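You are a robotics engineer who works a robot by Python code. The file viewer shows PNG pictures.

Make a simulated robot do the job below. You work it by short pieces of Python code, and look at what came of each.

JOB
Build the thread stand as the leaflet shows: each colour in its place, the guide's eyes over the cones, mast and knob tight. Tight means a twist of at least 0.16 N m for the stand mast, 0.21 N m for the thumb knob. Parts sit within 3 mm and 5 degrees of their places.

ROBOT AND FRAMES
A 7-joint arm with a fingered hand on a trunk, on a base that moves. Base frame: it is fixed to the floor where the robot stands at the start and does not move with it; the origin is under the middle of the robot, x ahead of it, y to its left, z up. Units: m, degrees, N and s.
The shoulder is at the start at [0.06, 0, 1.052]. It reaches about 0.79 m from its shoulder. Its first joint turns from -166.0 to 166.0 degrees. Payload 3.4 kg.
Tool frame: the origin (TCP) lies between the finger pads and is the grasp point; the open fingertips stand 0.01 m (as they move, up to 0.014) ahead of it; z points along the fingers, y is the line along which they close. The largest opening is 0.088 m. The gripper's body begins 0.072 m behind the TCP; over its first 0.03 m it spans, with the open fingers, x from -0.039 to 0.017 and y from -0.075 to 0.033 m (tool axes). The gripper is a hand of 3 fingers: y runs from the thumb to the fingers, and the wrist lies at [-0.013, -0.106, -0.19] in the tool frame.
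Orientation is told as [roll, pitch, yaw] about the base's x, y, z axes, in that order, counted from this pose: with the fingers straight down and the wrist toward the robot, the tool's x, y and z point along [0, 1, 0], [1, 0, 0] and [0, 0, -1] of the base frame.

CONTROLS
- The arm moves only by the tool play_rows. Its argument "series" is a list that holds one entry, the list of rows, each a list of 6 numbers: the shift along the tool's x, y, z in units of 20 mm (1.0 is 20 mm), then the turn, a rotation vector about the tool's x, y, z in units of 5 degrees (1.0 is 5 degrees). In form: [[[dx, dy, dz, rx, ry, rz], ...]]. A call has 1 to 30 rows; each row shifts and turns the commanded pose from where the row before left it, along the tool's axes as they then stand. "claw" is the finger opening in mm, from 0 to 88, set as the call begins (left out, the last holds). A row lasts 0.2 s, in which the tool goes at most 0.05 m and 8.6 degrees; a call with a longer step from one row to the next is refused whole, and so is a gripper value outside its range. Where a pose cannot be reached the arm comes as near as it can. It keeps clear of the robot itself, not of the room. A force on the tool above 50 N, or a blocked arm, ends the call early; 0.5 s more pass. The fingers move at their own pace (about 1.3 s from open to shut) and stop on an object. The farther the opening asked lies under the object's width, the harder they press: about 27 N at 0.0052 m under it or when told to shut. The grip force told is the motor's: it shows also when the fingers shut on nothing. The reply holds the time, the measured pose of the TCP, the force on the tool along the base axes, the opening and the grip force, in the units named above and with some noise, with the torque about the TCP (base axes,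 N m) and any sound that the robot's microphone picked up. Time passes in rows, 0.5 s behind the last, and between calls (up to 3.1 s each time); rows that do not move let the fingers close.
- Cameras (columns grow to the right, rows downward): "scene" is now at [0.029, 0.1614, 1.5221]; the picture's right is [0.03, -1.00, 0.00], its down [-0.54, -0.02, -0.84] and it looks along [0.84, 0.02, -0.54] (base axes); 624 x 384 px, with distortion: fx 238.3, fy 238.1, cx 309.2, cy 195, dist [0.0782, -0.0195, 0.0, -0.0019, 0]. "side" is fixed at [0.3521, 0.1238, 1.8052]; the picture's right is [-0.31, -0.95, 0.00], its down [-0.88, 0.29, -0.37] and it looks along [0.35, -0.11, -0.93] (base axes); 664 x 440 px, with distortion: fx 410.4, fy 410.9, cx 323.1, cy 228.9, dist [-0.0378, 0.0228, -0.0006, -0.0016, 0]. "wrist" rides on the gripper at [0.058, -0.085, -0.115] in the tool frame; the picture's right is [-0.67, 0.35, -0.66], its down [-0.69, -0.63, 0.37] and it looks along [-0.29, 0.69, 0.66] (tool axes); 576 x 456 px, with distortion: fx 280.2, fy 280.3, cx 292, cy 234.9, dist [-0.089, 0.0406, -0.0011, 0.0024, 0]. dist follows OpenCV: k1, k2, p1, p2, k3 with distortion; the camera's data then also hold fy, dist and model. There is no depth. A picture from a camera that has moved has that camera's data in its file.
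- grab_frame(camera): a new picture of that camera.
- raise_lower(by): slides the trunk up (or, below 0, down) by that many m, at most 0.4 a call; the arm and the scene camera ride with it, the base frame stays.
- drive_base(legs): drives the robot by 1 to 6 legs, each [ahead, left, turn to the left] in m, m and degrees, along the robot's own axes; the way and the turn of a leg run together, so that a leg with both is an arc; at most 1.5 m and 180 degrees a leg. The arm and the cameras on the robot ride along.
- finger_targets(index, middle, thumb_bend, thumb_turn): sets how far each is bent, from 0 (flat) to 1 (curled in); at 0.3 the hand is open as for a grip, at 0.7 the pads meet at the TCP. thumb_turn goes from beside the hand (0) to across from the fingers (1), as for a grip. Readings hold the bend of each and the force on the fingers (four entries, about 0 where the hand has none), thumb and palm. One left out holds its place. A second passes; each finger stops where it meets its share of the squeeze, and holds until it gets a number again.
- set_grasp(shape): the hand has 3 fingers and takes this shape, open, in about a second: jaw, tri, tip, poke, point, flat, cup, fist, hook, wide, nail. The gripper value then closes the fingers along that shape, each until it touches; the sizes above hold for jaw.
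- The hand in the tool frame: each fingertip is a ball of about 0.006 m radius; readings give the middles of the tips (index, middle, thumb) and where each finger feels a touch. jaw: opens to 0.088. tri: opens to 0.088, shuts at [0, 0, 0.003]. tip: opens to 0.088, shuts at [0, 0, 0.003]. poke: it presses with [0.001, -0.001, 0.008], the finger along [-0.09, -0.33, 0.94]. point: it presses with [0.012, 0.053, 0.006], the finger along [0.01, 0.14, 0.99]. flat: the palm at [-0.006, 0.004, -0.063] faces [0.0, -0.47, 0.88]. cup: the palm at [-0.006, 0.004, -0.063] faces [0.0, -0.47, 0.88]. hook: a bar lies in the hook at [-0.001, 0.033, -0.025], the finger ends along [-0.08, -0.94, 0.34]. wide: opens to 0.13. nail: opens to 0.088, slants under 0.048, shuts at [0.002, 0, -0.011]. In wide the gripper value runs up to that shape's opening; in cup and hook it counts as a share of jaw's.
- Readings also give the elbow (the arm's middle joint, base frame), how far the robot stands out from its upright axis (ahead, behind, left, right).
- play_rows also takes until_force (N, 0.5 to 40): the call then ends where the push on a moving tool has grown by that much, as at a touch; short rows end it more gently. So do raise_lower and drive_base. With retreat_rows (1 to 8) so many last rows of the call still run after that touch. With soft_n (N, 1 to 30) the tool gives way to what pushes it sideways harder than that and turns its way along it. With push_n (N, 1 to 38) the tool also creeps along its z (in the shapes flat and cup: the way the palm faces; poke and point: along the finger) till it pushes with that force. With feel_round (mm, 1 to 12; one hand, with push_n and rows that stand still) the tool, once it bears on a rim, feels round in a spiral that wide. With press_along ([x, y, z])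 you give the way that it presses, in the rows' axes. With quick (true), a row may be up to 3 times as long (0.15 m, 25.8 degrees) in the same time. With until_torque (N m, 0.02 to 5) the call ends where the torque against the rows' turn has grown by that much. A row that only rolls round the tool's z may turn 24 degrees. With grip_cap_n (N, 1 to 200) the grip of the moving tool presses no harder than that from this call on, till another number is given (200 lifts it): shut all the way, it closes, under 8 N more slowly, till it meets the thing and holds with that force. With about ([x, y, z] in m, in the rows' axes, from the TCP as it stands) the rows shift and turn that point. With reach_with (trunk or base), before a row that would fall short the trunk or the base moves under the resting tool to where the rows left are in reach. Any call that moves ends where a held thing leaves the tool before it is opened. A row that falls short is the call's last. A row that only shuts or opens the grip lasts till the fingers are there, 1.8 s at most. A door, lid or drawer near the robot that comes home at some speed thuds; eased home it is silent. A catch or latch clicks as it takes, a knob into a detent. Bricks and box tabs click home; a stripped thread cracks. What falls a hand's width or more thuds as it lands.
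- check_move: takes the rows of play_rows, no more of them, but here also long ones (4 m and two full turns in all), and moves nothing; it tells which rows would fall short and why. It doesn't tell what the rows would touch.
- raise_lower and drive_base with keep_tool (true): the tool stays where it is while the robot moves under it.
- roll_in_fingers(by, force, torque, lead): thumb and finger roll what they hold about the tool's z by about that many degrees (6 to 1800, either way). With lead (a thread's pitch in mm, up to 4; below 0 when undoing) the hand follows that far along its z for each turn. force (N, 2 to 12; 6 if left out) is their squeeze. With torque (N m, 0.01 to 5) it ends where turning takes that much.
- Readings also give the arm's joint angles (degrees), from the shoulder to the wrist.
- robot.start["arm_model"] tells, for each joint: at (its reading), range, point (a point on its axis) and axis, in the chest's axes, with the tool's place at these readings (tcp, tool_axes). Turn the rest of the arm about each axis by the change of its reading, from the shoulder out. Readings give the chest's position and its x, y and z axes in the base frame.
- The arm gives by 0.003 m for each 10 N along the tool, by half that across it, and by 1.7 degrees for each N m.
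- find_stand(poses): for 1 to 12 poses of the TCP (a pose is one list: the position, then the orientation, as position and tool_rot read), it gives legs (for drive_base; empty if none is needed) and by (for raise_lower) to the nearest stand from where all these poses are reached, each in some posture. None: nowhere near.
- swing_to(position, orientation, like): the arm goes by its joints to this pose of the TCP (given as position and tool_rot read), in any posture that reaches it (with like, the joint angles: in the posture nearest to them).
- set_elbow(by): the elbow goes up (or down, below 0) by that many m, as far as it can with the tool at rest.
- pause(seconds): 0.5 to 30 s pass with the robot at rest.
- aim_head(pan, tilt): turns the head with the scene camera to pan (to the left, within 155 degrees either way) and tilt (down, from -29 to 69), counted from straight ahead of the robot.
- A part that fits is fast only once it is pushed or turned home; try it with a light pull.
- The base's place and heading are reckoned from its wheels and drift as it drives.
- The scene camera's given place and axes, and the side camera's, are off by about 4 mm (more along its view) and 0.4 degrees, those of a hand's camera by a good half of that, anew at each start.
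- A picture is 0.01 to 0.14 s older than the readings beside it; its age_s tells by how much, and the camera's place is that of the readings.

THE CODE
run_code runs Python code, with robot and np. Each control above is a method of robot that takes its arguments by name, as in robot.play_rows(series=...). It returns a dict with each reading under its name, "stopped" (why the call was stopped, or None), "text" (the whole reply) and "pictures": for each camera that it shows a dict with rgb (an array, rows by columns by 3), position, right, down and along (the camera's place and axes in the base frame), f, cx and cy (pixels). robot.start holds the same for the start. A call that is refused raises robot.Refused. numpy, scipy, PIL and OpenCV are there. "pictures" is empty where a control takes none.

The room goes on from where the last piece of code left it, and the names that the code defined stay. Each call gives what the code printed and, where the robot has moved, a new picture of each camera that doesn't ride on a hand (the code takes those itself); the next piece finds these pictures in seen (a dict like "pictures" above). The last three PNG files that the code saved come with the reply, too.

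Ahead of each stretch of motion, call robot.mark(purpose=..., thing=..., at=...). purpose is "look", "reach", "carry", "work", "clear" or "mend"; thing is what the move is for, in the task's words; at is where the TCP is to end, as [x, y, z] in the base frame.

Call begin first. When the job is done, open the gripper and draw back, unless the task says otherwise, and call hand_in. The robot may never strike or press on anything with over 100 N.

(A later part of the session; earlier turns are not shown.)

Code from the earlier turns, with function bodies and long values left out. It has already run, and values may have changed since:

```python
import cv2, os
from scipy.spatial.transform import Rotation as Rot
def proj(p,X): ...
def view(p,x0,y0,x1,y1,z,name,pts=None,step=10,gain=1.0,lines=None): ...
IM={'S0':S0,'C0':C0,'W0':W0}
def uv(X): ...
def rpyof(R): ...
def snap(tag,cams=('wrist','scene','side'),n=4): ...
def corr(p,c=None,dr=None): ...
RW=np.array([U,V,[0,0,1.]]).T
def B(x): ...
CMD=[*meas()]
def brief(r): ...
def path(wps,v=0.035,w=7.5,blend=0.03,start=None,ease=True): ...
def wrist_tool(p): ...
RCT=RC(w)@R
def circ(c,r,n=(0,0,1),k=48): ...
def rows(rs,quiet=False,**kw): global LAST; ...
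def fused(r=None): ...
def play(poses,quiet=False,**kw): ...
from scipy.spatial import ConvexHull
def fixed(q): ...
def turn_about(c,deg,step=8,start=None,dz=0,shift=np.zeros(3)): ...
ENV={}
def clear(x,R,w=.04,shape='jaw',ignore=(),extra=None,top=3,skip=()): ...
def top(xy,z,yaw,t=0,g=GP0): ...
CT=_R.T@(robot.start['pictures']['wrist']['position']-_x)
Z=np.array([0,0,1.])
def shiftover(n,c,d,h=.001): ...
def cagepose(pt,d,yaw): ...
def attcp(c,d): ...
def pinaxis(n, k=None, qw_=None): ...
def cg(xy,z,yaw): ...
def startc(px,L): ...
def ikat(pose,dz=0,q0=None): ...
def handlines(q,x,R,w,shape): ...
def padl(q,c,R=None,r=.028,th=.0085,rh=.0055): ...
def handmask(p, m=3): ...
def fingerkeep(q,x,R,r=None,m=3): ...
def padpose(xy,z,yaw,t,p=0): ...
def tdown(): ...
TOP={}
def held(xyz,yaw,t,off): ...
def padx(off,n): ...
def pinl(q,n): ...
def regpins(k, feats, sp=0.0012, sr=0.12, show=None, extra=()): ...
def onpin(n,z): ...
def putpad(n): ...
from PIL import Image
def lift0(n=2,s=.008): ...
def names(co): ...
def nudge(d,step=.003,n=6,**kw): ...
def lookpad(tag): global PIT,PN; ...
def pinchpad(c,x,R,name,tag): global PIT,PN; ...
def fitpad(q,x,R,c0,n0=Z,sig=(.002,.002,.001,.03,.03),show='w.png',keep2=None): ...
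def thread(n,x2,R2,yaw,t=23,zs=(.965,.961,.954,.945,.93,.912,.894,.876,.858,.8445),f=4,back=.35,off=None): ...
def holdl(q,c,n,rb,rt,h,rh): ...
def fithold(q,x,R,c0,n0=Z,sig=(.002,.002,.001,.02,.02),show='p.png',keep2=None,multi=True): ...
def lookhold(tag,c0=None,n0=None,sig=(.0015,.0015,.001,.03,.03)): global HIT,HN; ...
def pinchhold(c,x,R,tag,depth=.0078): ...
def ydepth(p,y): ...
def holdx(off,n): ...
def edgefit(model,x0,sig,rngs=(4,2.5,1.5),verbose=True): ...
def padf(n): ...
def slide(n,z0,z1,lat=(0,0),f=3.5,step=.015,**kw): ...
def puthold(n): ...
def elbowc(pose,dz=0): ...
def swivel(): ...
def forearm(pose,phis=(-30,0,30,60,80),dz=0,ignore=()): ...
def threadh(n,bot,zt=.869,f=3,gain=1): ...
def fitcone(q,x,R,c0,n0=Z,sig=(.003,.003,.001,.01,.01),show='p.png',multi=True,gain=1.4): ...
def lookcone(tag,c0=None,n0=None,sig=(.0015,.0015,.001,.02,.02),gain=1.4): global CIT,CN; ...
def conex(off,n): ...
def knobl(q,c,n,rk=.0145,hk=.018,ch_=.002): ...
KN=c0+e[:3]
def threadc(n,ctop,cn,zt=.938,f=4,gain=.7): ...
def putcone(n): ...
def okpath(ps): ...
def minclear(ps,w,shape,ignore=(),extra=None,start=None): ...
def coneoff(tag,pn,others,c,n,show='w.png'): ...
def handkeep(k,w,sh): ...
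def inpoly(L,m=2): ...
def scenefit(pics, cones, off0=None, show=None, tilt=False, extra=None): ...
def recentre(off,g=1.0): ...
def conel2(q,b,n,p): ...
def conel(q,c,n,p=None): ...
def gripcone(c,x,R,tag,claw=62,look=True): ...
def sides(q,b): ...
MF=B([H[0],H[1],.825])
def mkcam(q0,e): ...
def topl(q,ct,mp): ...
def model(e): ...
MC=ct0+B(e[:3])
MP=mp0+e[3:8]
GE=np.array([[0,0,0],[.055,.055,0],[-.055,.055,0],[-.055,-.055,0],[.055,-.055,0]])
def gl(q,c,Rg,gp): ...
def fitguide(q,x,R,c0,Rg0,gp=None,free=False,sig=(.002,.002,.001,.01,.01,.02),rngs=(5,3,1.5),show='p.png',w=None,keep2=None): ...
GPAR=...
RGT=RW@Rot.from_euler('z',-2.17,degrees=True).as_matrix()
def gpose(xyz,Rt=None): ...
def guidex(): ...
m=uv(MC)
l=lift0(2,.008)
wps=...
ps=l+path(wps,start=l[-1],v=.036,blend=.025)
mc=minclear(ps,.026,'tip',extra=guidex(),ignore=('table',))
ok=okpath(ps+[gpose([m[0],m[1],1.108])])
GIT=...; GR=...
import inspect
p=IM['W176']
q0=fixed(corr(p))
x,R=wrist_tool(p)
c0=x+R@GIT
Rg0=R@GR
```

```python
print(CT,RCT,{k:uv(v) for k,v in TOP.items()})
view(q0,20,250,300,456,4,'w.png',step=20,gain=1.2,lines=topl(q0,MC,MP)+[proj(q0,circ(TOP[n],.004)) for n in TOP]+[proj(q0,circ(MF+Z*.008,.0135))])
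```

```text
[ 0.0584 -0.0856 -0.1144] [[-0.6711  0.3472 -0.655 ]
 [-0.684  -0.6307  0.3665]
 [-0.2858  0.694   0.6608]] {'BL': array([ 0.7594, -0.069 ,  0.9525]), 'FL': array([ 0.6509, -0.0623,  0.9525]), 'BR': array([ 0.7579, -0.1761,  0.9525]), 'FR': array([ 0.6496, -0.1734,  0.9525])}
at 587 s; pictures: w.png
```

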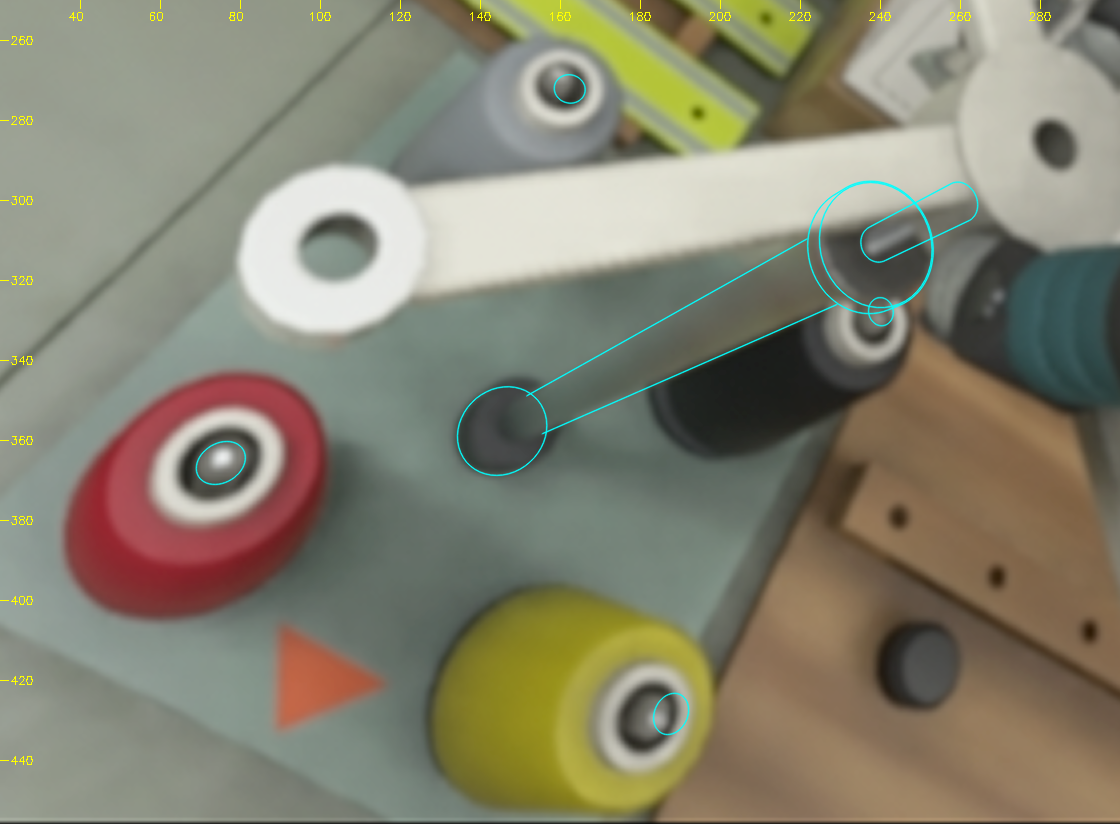

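```python
kf=fingerkeep(q0,x,R)
armL=inpoly(np.array([[120,292],[265,278],[268,303],[120,326]]),2)
def reg_top(q0,x,R,extra=lambda u:True,show=True,box=(200,270,300,350),sp=.0015,sr=.15):
    kf=fingerkeep(q0,x,R);kk=lambda u:kf(u) and extra(u)
    def model(e):
        q=mkcam(q0,e[:6]);L=topl(q,MC,MP+np.array([e[6],0,0,0,0]))
        return [(q,L[1],kk,1),(q,L[3],kk,.3),(q,L[4],kk,.3)]
    e,E=edgefit(model,np.zeros(7),np.r_[[sp]*3,[np.radians(sr)]*3,.0003],rngs=(3,2,1.3),verbose=False)
    q=mkcam(q0,e[:6]);print('shift',(e[:3]*1e3).round(2),np.degrees(e[3:6]).round(2),'dr',round(e[6]*1e3,2),[len(a) for a in E])
    if show: view(q,*box,10,'w.png',step=10,gain=1.3,lines=[m[1] for m in model(e)]+[topl(q,MC,MP)[2]],pts=np.vstack(E))
    D=Rot.from_rotvec(B(e[3:6])).as_matrix()
    return q,q0['position']+B(e[:3])+D@(x-q0['position']),D@R
q,x2,R2=reg_top(q0,x,R,armL)
c,Rg,gp=fitguide(q,x2,R2,x2+R2@GIT,R2@GR,show=None)
print('hub bottom',uv(c-Rg[:,2]*.0152),'stud',uv(MC))
```

```text
shift [-1.13  0.31 -0.32] [ 0.06  0.01 -0.01] dr -0.13 [25, 58, 76]
hub top [ 0.7043 -0.1194  1.1418] tilt [1.   0.31] turn -1.57 in tool [ 0.0029 -0.0013 -0.0047] [42, 28, 26, 24, 60, 56, 140, 11, 39, 0, 0] 
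hub bottom [ 0.704  -0.1195  1.1266] stud [ 0.7041 -0.1201  1.0948]
at 587 s; pictures: w.png
```

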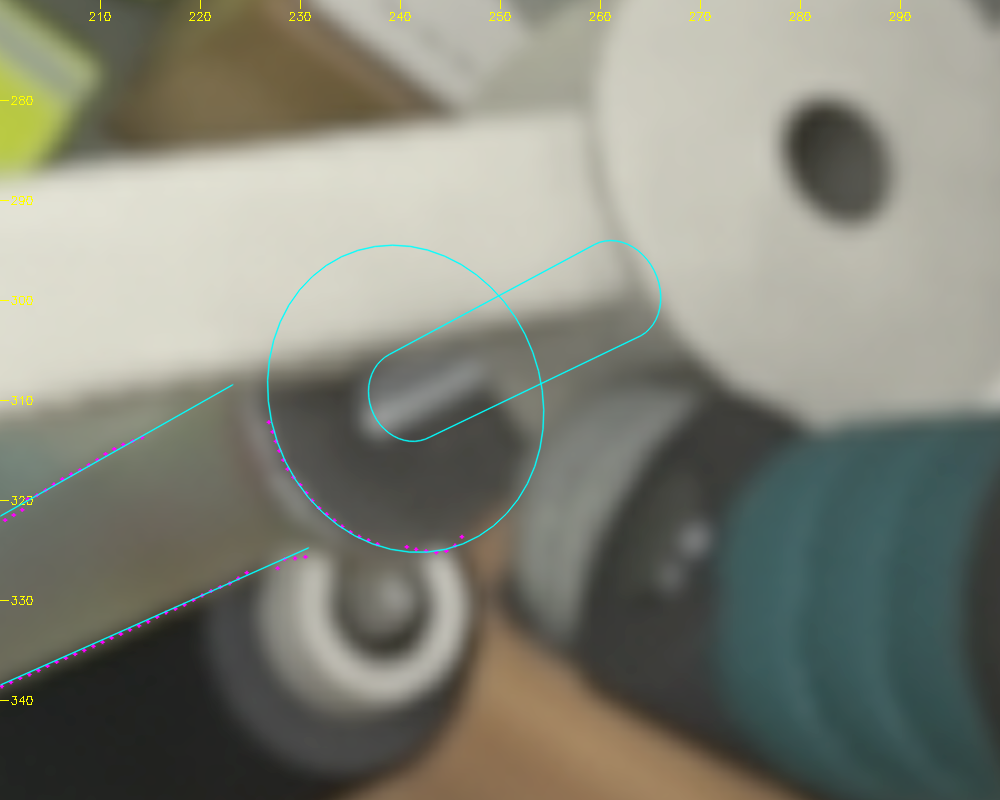

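```python
cnow=B([0.7049,-0.1196,1.142]);D=RGT@Rg.T
xa,Ra=CMD;ch0=xa+Ra@GIT
ct=ch0+(B([0.7041,-0.1201,1.142])-cnow)*0.9
Dr=Rot.from_matrix(D).as_rotvec()*0.9
ps=[]
dz=np.cumsum([.001,.002,.003,.003,.003,.004,.004,.004,.004,.003,.002,.0015])
for k,d in enumerate(dz):
    f=min(1,(k+1)/1.5);R_=Rot.from_rotvec(Dr*f).as_matrix()@Ra;c_=ch0+(ct-ch0)*f-Z*d
    ps.append((c_-R_@GIT,R_))
print(dz[-1],uv(ps[-1][0]))
if okpath(ps):
    robot.mark(purpose='carry',thing='thread guide onto the mast stud',at=list(map(float,ps[-1][0])))
    r=play(ps,until_force=2)
    snap(177,('wrist',),n=6)
    p=IM['W177'];q0=fixed(corr(p));x,R=wrist_tool(p)
    c,Rg,gp=fitguide(q0,x,R,x+R@GIT,R@GR,show='p.png')
```

```text
0.0345 [ 0.7055 -0.1227  1.1034]
12 every row is in reach
t 590.6 uv [ 0.7044 -0.1227  1.1061] rot [ 5.  -1.1 -3.5] F [-0.9 -0.9  0.4] T [ 0.009 -0.004  0.04 ] w 0.0225 gf 3.4 ff [2.7, 0.0, 0.0, 0.1, 3.8, 0.1] q [-91.8, 13.5, -86.1, 98.3, 12.9, 42.7, 9.2] stopped: stopped in row 12: the force on the tool changed by as much as was asked; the commanded pose now lies on the row's line, as far along as the tool got
   | touch: [[0.0023, 0.012, 0.0035], -, [0.0021, -0.0153, 0.0011]]
   | joints allow a turn about the tool's z of: [100.0, -120.0]
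   | stopped in row 12: the force on the tool changed by as much as was asked; the commanded pose now lies on the row's line, as far along as the tool got
    cam [ 0.7072 -0.1223  1.1056] [ 4.9  -1.11 -3.35]    fk [ 0.7066 -0.1222  1.1061] [ 4.96 -1.04 -3.36]    fused [ 0.706  -0.1224  1.1059] [ 4.95 -1.08 -3.41]
    aim [ 0.7055 -0.1227  1.1034]
hub top [ 0.7056 -0.1191  1.1115] tilt [ 0.32 -0.31] turn -2.8 in tool [ 0.0037 -0.0017 -0.0056] [42, 19, 30, 24, 60, 57, 143, 8, 37, 0, 0]
at 591 s; pictures: scene, side, p.png
```

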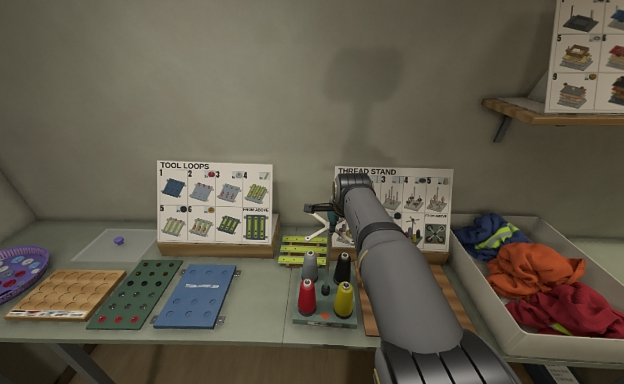

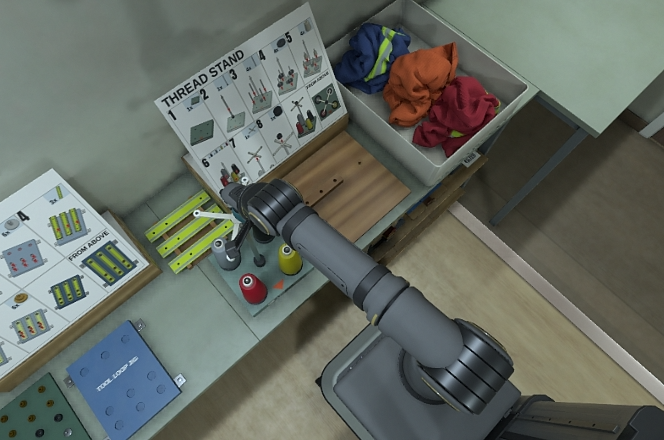

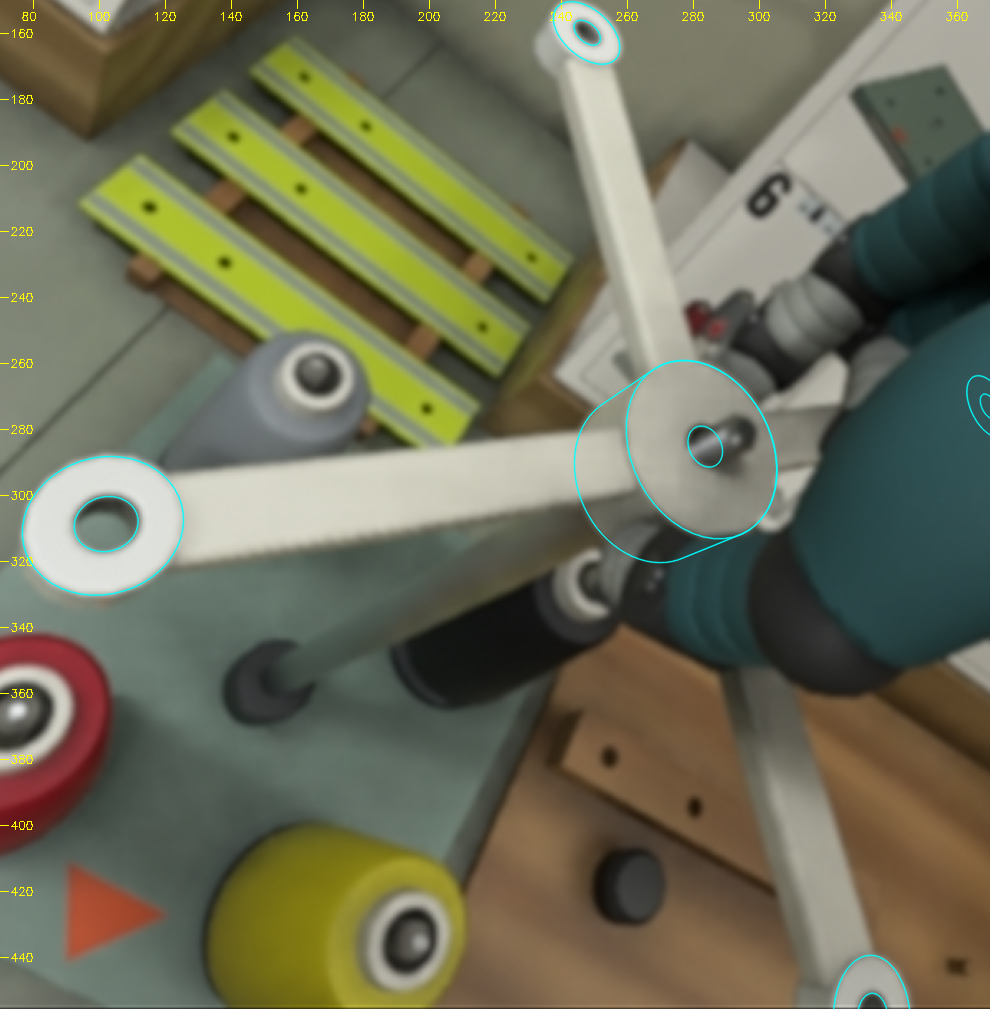

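```python
def studl(q,c,n,h,rs=.00285,chs=.0013):
    X=np.vstack([proj(q,circ(c+n*a,r_,n,48)) for a,r_ in ((0,rs),(h-chs,rs),(h,rs-chs))]);H_=X[ConvexHull(X).vertices];return np.vstack([H_,H_[:1]])
view(q0,255,255,315,315,16,'w.png',step=10,gain=1.2,lines=[studl(q0,c,Z,.0109),proj(q0,circ(c+Z*.0109,.0015))])
view(q0,255,255,315,315,16,'p.png',step=10,gain=1.2)
```

```text
at 591 s; pictures: w.png, p.png
```

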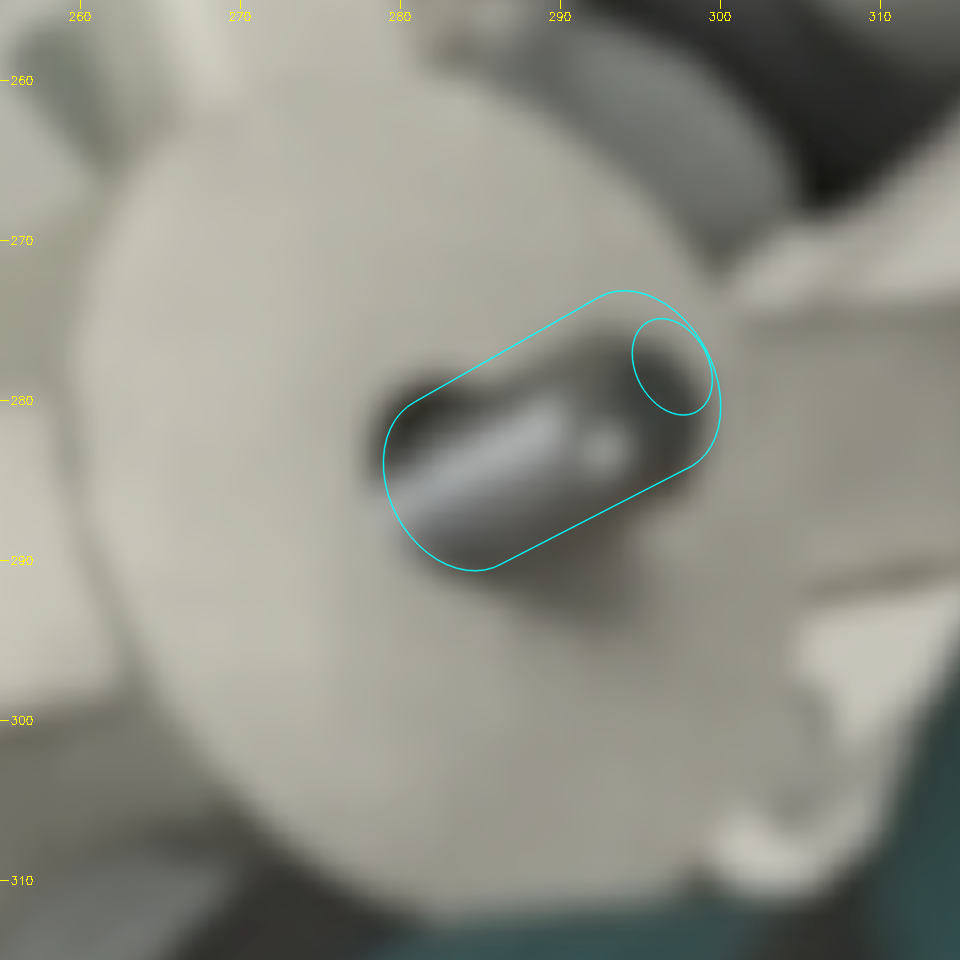

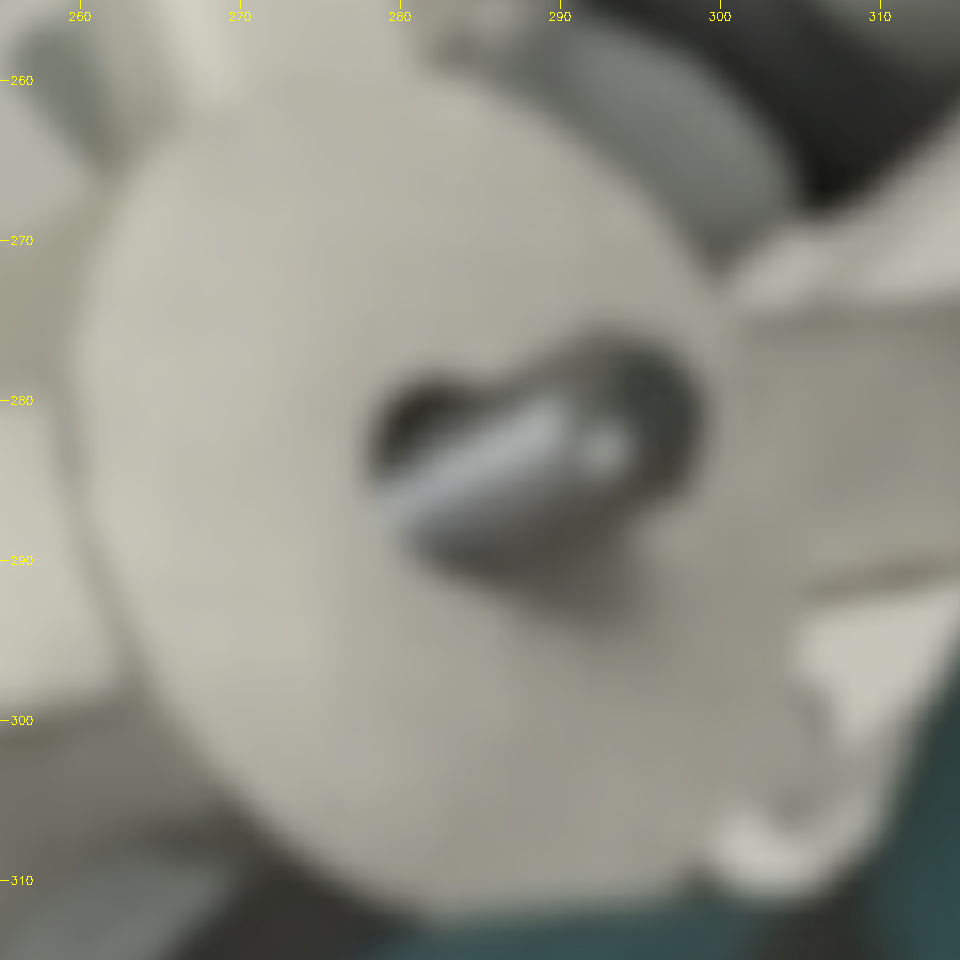

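```python
for k in ['mast','stud','knob','rack','coneFR','bin','stand','peg','tray']: print(k,ENV[k])
print(swivel())
```

```text
mast ('fr', array([ 0.7041, -0.1201,  1.0948]), 0.85, 1.091, 0.006, 0.006)
stud ('fr', array([ 0.7041, -0.1201,  1.0948]), 1.095, 1.121, 0.003, 0.003)
knob ('fr', array([ 0.7087, -0.3006,  0.8262]), 0.807, 0.8265, 0.0146, 0.0146)
rack ('box', [0.734, -0.437, 0.8], [0.76, -0.243, 0.826])
coneFR ('fr', array([ 0.6472, -0.1727,  0.825 ]), 0.834, 0.945, 0.0295, 0.0185)
bin ('box', [0.53, -1.0, 0.8], [1.05, -0.585, 0.94])
stand ('box', [0.853, -0.575, 0.8], [1.05, -0.125, 0.876])
peg ('fr', [0.7457, -0.5111], 0.807, 0.822, 0.004, 0.004)
tray ('box', [0.588, -0.555, 0.8], [0.857, -0.235, 0.807])
-16.02499590580683
at 591 s; pictures: none, as the robot has not moved
```

```python
xa,Ra=CMD;hubc=xa+Ra@np.array([0.0037,-0.0017,-0.0056])
ps=turn_about(hubc,0.8,step=1,shift=B([-.0004,-.0004,0])*2,dz=-.0004)
robot.mark(purpose='carry',thing='thread guide: eyes over the cones',at=list(map(float,ps[-1][0])))
r=play(ps)
robot.mark(purpose='clear',thing='thread guide',at=list(map(float,CMD[0]+Z*.04)))
r=rows([[0]*6],claw=42)
print(r['fingertips'])
snap(178,('wrist',),n=6)
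p=IM['W178'];q0=fixed(corr(p));x,R=wrist_tool(p)
c,Rg,gp=fitguide(q0,x,R,c,Rg,show='p.png')
```

```text
t 591.2 uv [ 0.7049 -0.1228  1.1055] rot [ 4.9 -1.1 -2.4] F [ 0.3 -0.6  0.9] T [ 0.001 -0.022 -0.01 ] w 0.0219 gf 2.8 ff [3.0, 0.0, 0.0, 0.0, 3.0, 0.1] q [-92.4, 12.7, -86.4, 98.6, 12.5, 42.4, 8.4] stopped: None
   | touch: [[0.0005, 0.0128, 0.0042], -, [0.0019, -0.0147, 0.0012]]
   | joints allow a turn about the tool's z of: [100.0, -120.0]
    cam [ 0.7055 -0.1219  1.1049] [ 4.74 -1.23 -2.34]    fk [ 0.706  -0.1224  1.1061] [ 4.86 -1.14 -2.42]    fused [ 0.7055 -0.1224  1.1055] [ 4.84 -1.16 -2.39]
    aim [ 0.7057 -0.1228  1.1055]
t 592.8 uv [ 0.705  -0.1229  1.1054] rot [ 4.9 -1.2 -2.5] F [ 0.1  0.1 -0.4] T [0.013 0.005 0.02 ] w 0.0412 gf 0.0 ff [0.1, 0.0, 0.1, 0.1, 0.0, 0.0] q [-92.4, 12.7, -86.5, 98.6, 12.5, 42.4, 8.4] stopped: None
   | mean force: [-0.06, 0.05, -0.02]
   | joints allow a turn about the tool's z of: [100.0, -120.0]
    cam [ 0.7056 -0.1218  1.1048] [ 4.78 -1.24 -2.4 ]    fk [ 0.7061 -0.1231  1.1062] [ 4.86 -1.16 -2.52]    fused [ 0.7056 -0.1226  1.1055] [ 4.85 -1.2  -2.48]
[[-0.0003, 0.0272, 0.0033], [-0.0081, -0.0027, -0.0399], [0.0001, -0.0281, 0.0033]]
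hub top [ 0.7044 -0.1186  1.1109] tilt [ 0.31 -0.38] turn -2.56 in tool [ 0.0037 -0.0012 -0.0059] [74, 29, 36, 24, 60, 56, 140, 8, 38, 0, 0]
at 593 s; pictures: scene, side, p.png
```

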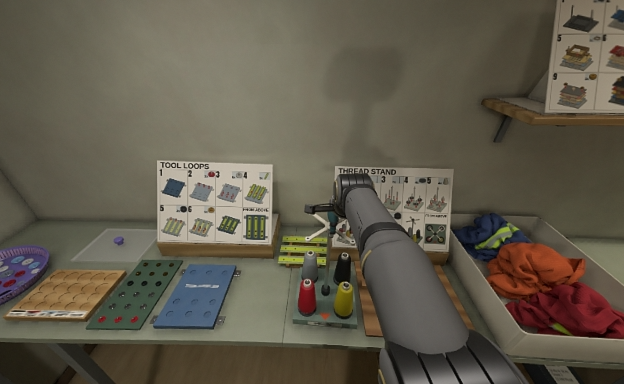

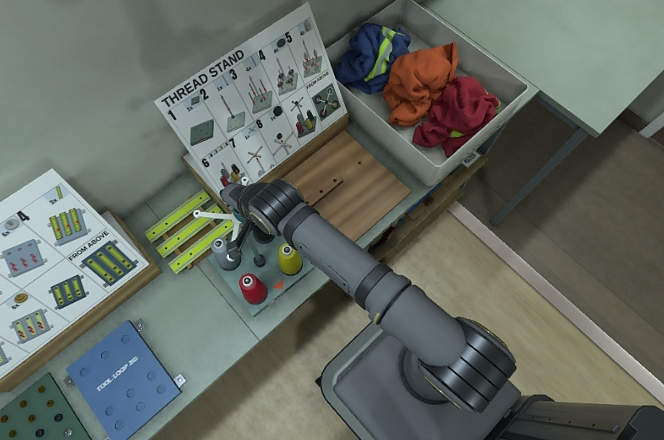

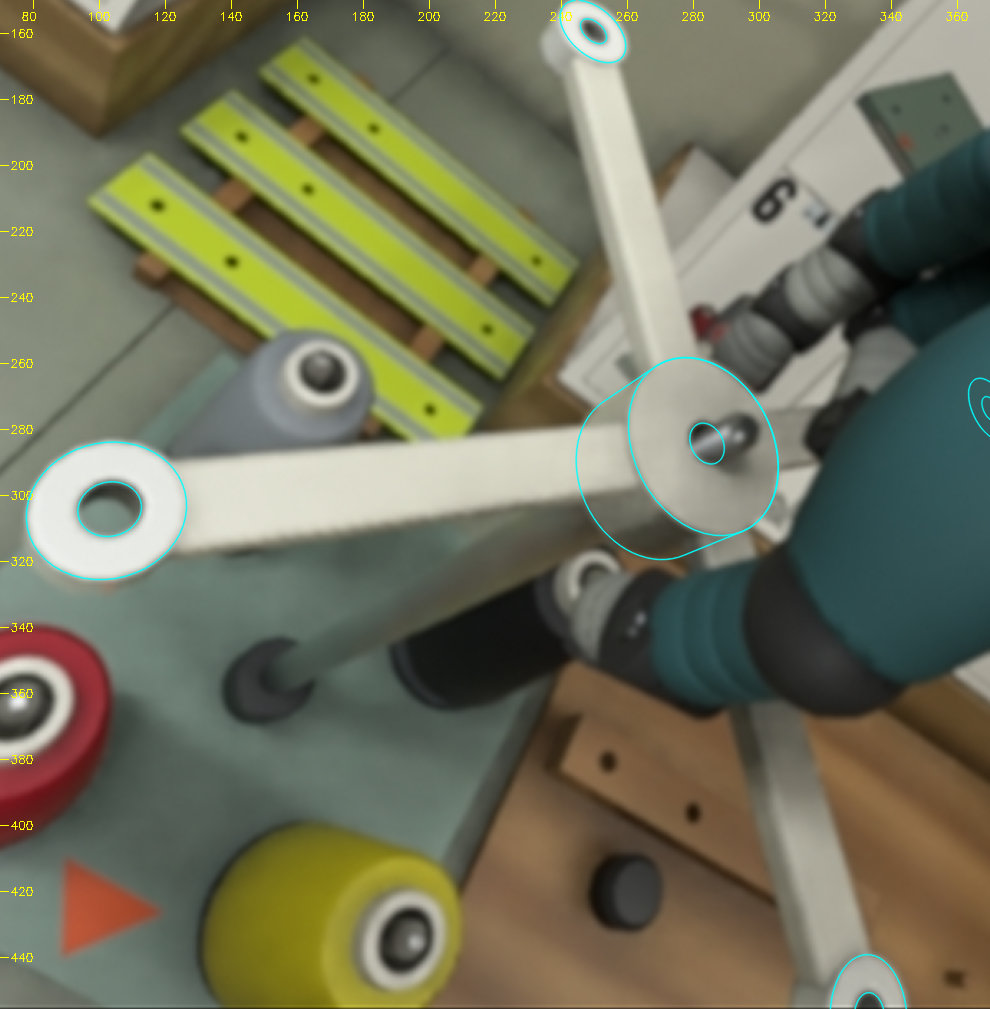

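```python
ENV['guide']=('fr',np.array([0.7041,-0.1201]),1.100,1.111,0.086,0.086)
xa,Ra=CMD
KU=uv(KN)
hov=top(KU[:2],0.878,82,0,np.zeros(3))
w1=(xa+Z*.05,Ra)
w2=top((0.705,-0.215),1.165,30,0,np.zeros(3))
w3=top((0.706,-0.295),1.10,62,0,np.zeros(3))
w4=top(KU[:2],0.97,80,0,np.zeros(3))
ps=path([w1,w2,w3,w4,hov],v=.038,blend=.02)
for p_ in ps: print(uv(p_[0]),rpyof(RW.T@p_[1]).round(0),clear(*p_,.042,'tip',top=2))
print(okpath(ps));print(forearm(hov));print(forearm(w3))
```

```text
[ 0.7056 -0.1226  1.1233] [ 5. -1. -2.] [(2.7, 'guide', 'tip'), (15.5, 'stud', 'tip')]
[ 0.7056 -0.1267  1.1519] [ 5. -1. -1.] [(29.6, 'stud', 'tip'), (31.3, 'guide', 'tip')]
[ 0.7055 -0.1443  1.1577] [ 4. -1.  5.] [(37.2, 'guide', 'tip'), (40.8, 'stud', 'tip')]
[ 0.7053 -0.1641  1.1598] [ 3. -1. 12.] [(39.3, 'guide', 'tip'), (50.6, 'stud', 'tip')]
[ 0.7052 -0.184   1.1618] [ 2. -1. 19.] [(41.5, 'guide', 'tip'), (63.0, 'stud', 'tip')]
[ 0.7051 -0.2038  1.1638] [ 1. -0. 26.] [(43.5, 'guide', 'tip'), (76.8, 'stud', 'tip')]
[ 0.7051 -0.2226  1.1586] [ 0. -0. 33.] [(38.3, 'guide', 'tip'), (88.0, 'stud', 'tip')]
[ 0.7053 -0.2402  1.1445] [ 0.  0. 40.] [(29.5, 'guide', 'tip'), (97.6, 'stud', 'tip')]
[ 0.7055 -0.2578  1.1302] [ 0.  0. 47.] [(30.8, 'guide', 'tip'), (103.6, 'stud', 'fing')]
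[ 0.7058 -0.2754  1.1159] [ 0.  0. 54.] [(40.5, 'guide', 'fing'), (112.9, 'stud', 'fing')]
[ 0.706  -0.2913  1.0994] [ 0.  0. 61.] [(43.6, 'guide', 'fing'), (120.9, 'collar', 'fing')]
[ 0.7066 -0.2964  1.0685] [ 0.  0. 66.] [(43.6, 'guide', 'fing'), (119.6, 'collar', 'fing')]
[ 0.7074 -0.2979  1.0329] [ 0.  0. 71.] [(53.5, 'guide', 'fing'), (113.9, 'coneBR', 'tip')]
[ 0.7081 -0.2994  0.9973] [ 0.  0. 76.] [(67.0, 'guide', 'palm'), (93.3, 'coneBR', 'tip')]
[ 0.7086 -0.3005  0.9617] [ 0.  0. 80.] [(80.4, 'coneBR', 'fing'), (86.5, 'guide', 'palm')]
[ 0.7087 -0.3006  0.9261] [ 0.  0. 81.] [(68.4, 'coneBR', 'fing'), (81.5, 'coneFR', 'fing')]
[ 0.7087 -0.3006  0.8905] [ 0.  0. 82.] [(55.7, 'knob', 'tip'), (58.6, 'rack', 'tip')]
[ 0.7087 -0.3006  0.878 ] [ 0.  0. 82.] [(43.6, 'knob', 'tip'), (47.0, 'rack', 'tip')]
18 every row is in reach
True
d0.484 -30:99guide/j86 0:134guide/j74 30:152guide/j69 60:155guide/j71 80:155guide/j77
d0.502 -30:186guide/j96 0:207guide/j86 30:213guide/j81 60:213guide/j82 80:213guide/j87
at 593 s; pictures: scene, side
```

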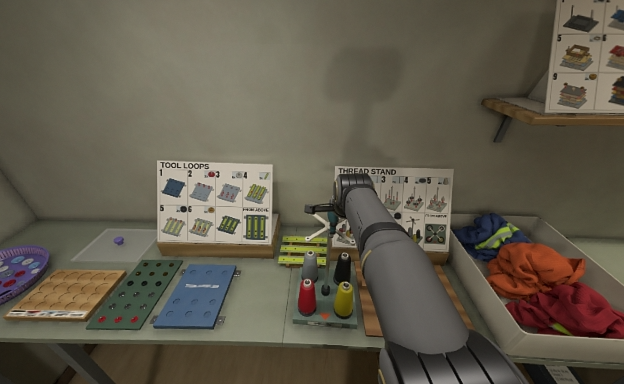

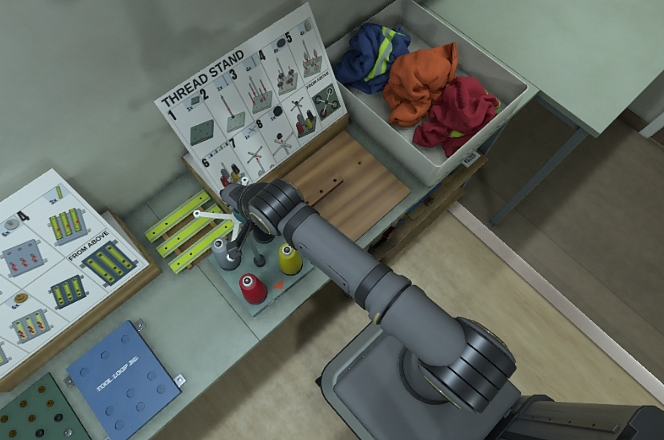

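```python
ps=[(xa+Z*.008,Ra),(xa+Z*.026,Ra)]+ps[1:]
ps[2]=(xa+Z*.046+B([0,-.002,0]),ps[2][1])
if okpath(ps):
    robot.mark(purpose='reach',thing='thumb knob',at=list(map(float,B([KU[0],KU[1],0.821]))))
    r=play(ps)
    LAST=robot.set_grasp(shape='tri');CMD[:]=fused(LAST);brief(LAST);print(LAST['fingertips'])
    snap(179,n=6)
    p=IM['W179'];q0=fixed(corr(p));x,R=wrist_tool(p)
    view(q0,0,0,576,456,2,'w.png',step=40,gain=1.2,lines=knobl(q0,KN,Z,hk=.0185))
```

```text
19 every row is in reach
t 597.1 uv [ 0.7094 -0.3     0.8757] rot [ 0.3 -0.4 81.7] F [-0.  -0.1 -0.1] T [0.008 0.018 0.   ] w 0.0415 gf 0.1 ff [0.1, 0.0, 0.0, 0.1, 0.1, 0.1] q [-6.1, 53.6, -41.4, 78.5, 67.8, 85.1, -131.8] stopped: None
   | joints allow a turn about the tool's z of: [100.0, -70.0]
    cam [ 0.7105 -0.3009  0.8754] [ 0.31 -0.28 81.81]    fk [ 0.7112 -0.3008  0.8762] [ 0.28 -0.27 81.7 ]    fused [ 0.7104 -0.3006  0.8758] [ 0.3  -0.32 81.74]
    aim [ 0.7087 -0.3006  0.878 ]
t 598.0 uv [ 0.7095 -0.3001  0.876 ] rot [ 0.3 -0.3 81.7] F [-0.4 -0.   0. ] T [0. 0. 0.] w 0.084 gf 0.0 ff [0.0, 0.0, 0.1, 0.0, 0.1, 0.0] q [-6.1, 53.5, -41.4, 78.6, 67.7, 85.1, -131.7] stopped: None
[[0.0062, 0.0463, 0.0036], [-0.0074, 0.0447, 0.0033], [0.0, -0.0491, 0.0015]]
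at 598 s; pictures: scene, side, w.png
```

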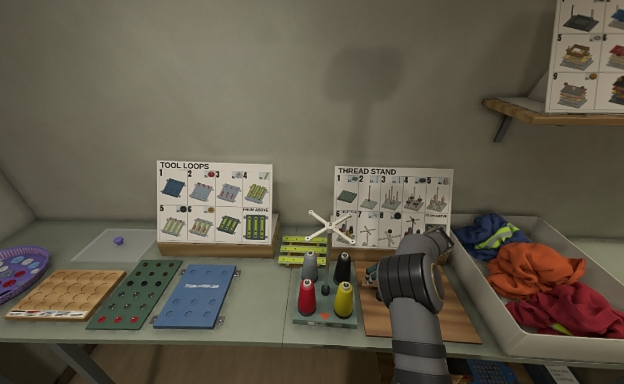

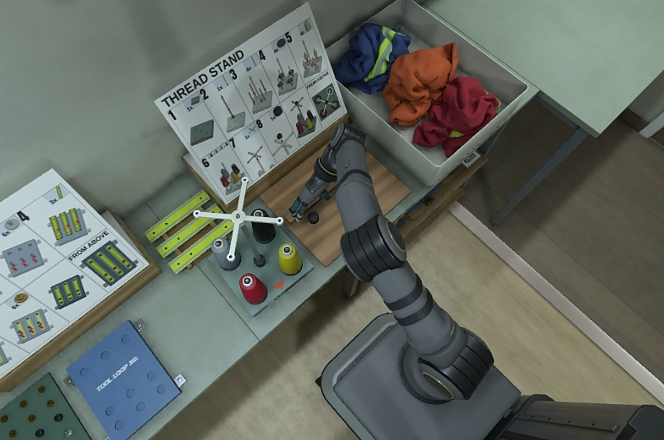

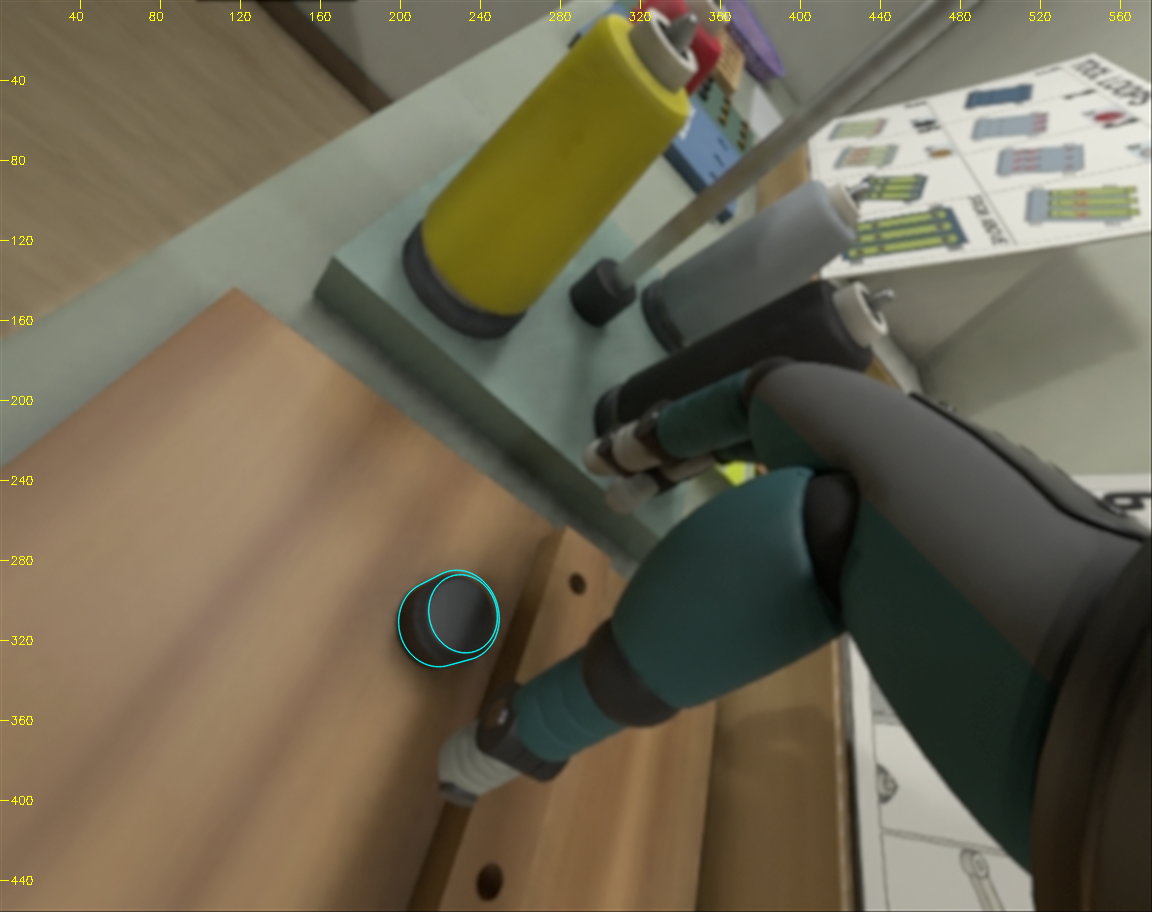

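```python
def fitknob(q,c0,n0=Z,kp=lambda u:True,par=(.0145,.0185,.003),sig=(.002,.002,.0004,1e-4,1e-4,.0004,.0007,.0007),show='w.png',rngs=(3,2,1.3),wt=.5):
    def un(e):
        n=Rot.from_rotvec([e[3],e[4],0]).as_matrix()@n0;return c0+e[:3],n,np.array(par)+e[5:8]
    def model(e):
        c_,n,pp=un(e);L=knobl(q,c_,n,*pp);return [(q,L[0],kp,1),(q,L[1],kp,wt)]
    e,E=edgefit(model,np.zeros(8),np.array(sig),rngs=rngs,verbose=False);c_,n,pp=un(e)
    print('knob top',uv(c_),'tilt',np.degrees(uv(n)[:2]).round(2),'par',(pp*1e3).round(2),[len(a) for a in E])
    if show:
        m=proj(q,c_[None]-n*.009)[0];s=45
        view(q,m[0]-s,m[1]-s,m[0]+s,m[1]+s,10,show,step=10,gain=1.7,lines=[a[1] for a in model(e)])
        view(q,m[0]-s,m[1]-s,m[0]+s,m[1]+s,10,'p.png',step=10,gain=1.7)
    return c_,n,pp
kc,kn,kpar=fitknob(q0,KN)
print(uv(x))
s=fixed(corr(IM['S179']))
view(s,180,165,310,310,7,'s.png',step=10,lines=[l for _,l in gl(s,B([.7041,-.1201,1.110]),RGT,GPAR)])
```

```text
knob top [ 0.708  -0.302   0.8262] tilt [0. 0.] par [14.52 18.42  2.79] [153, 81]
[ 0.7107 -0.301   0.8757]
at 598 s; pictures: w.png, p.png, s.png
```

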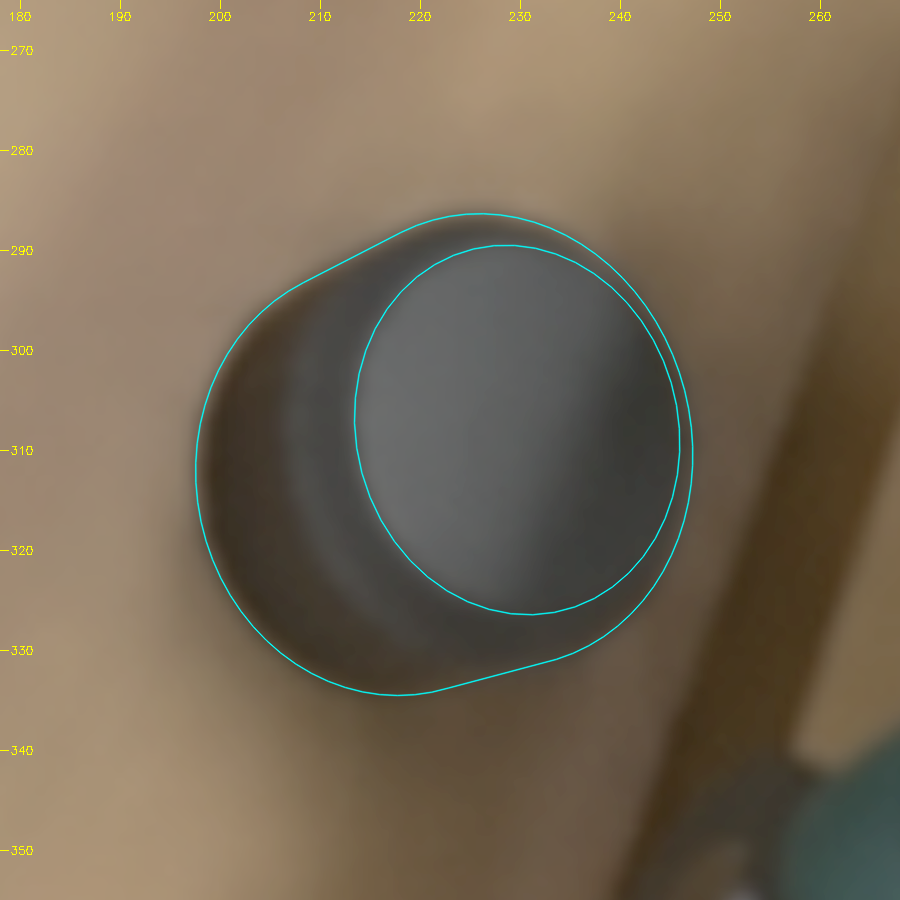

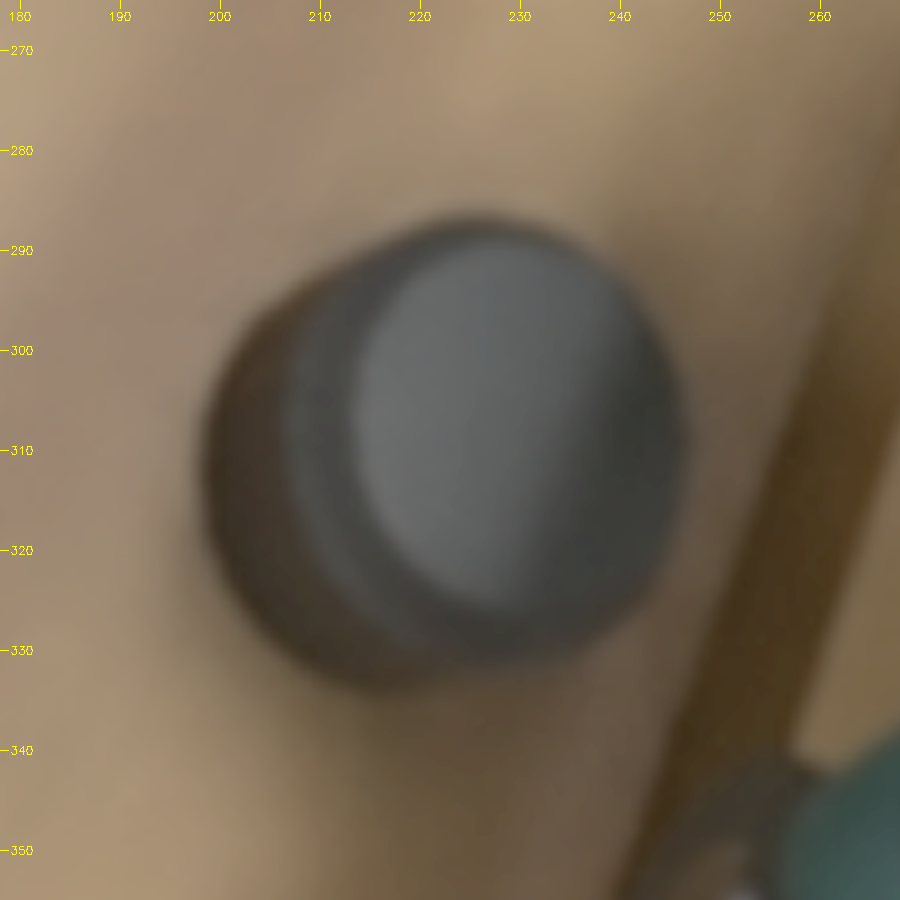

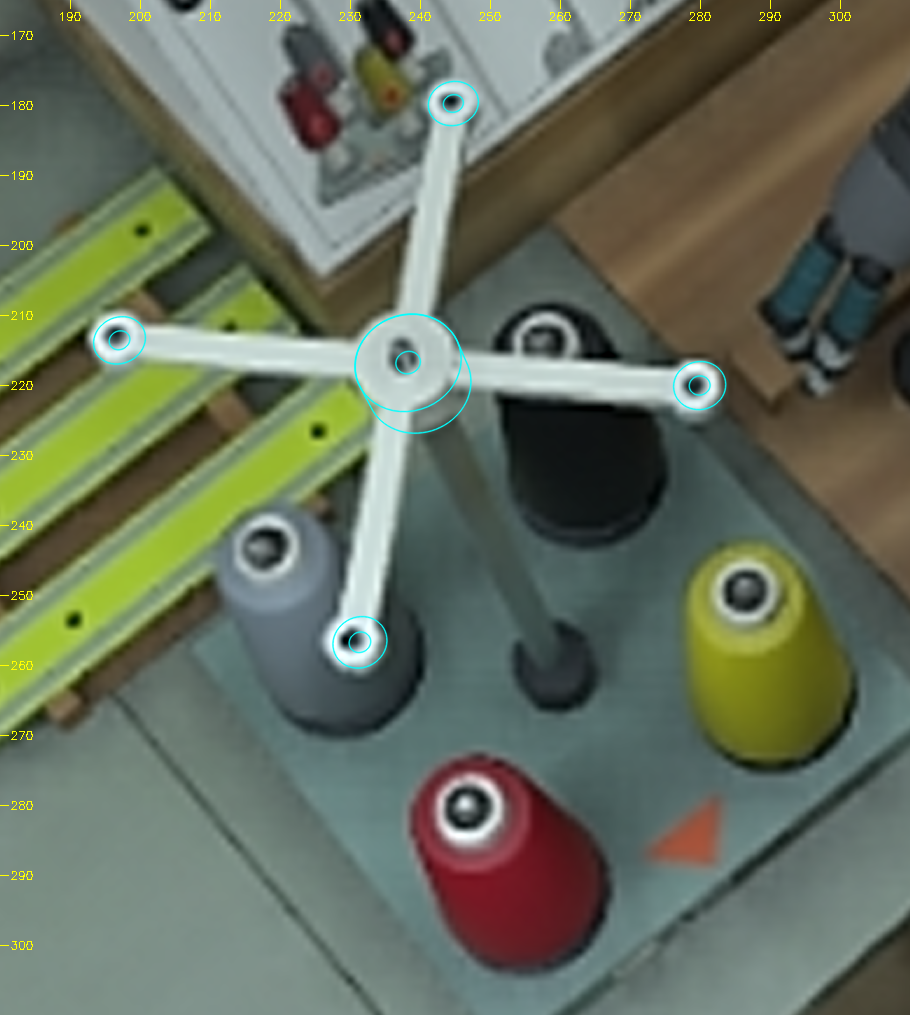

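```python
L=[proj(q0,circ(kc-Z*d,r_)) for d,r_ in ((0,.0117),(.0028,.0145),(.008,.0145),(.0185,.0145))]
view(q0,190,278,255,342,14,'w.png',step=10,gain=2.0,lines=[l[30:75] if False else l for l in L])
im=q0['rgb'][278:342,190:255].astype(float);im=np.clip((im-8)/(60-8),0,1)*255
Image.fromarray(cv2.resize(im.astype(np.uint8),None,fx=14,fy=14,interpolation=cv2.INTER_CUBIC)).save('p.png')
# other wrist pictures that show the knob from low angles
o=[]
for k,p_ in IM.items():
    if k[0]!='W' or 'position' not in p_: continue
    d=KN-p_['position'];dist=np.linalg.norm(d)
    try: qq=fixed(corr(p_))
    except Exception: continue
    if d@qq['along']<=0.05: continue
    u_=proj(qq,KN[None])[0]
    if 20<u_[0]<556 and 20<u_[1]<436 and dist<.26: o.append((k,round(dist,3),round(np.degrees(np.arcsin(-d[2]/dist))),u_.round()))
print(o)
```

```text
[('W36', np.float64(0.256), 36, array([463., 223.])), ('W39', np.float64(0.256), 30, array([501., 187.])), ('W42', np.float64(0.219), 60, array([232., 397.])), ('W43', np.float64(0.218), 60, array([234., 393.])), ('W44', np.float64(0.218), 60, array([234., 393.])), ('W45', np.float64(0.219), 60, array([234., 393.])), ('W46', np.float64(0.217), 60, array([232., 392.])), ('W47', np.float64(0.217), 60, array([232., 392.])), ('W48', np.float64(0.223), 62, array([224., 389.])), ('W60', np.float64(0.236), 73, array([154., 359.])), ('W61', np.float64(0.236), 74, array([151., 360.])), ('W62', np.float64(0.236), 74, array([151., 360.])), ('W63', np.float64(0.236), 74, array([151., 360.])), ('W76', np.float64(0.187), 65, array([ 91., 279.])), ('W77', np.float64(0.187), 65, array([ 92., 283.])), ('W78', np.float64(0.197), 67, array([ 85., 292.])), ('W79', np.float64(0.197), 67, array([ 85., 292.])), ('W80', np.float64(0.197), 67, array([ 85., 292.])),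 ('W81', np.float64(0.197), 67, array([ 85., 292.])), ('W115', np.float64(0.14), 65, array([141., 294.])), ('W116', np.float64(0.133), 63, array([133., 287.])), ('W126', np.float64(0.171), 63, array([306., 375.])), ('W127', np.float64(0.161), 62, array([313., 368.])), ('W131', np.float64(0.212), 47, array([424., 409.])), ('W132', np.float64(0.203), 44, array([440., 406.])), ('W139', np.float64(0.17), 65, array([ 31., 349.])), ('W145', np.float64(0.25), 46, array([293., 302.])), ('W179', np.float64(0.193), 58, array([232., 306.]))]
at 598 s; pictures: w.png, p.png
```

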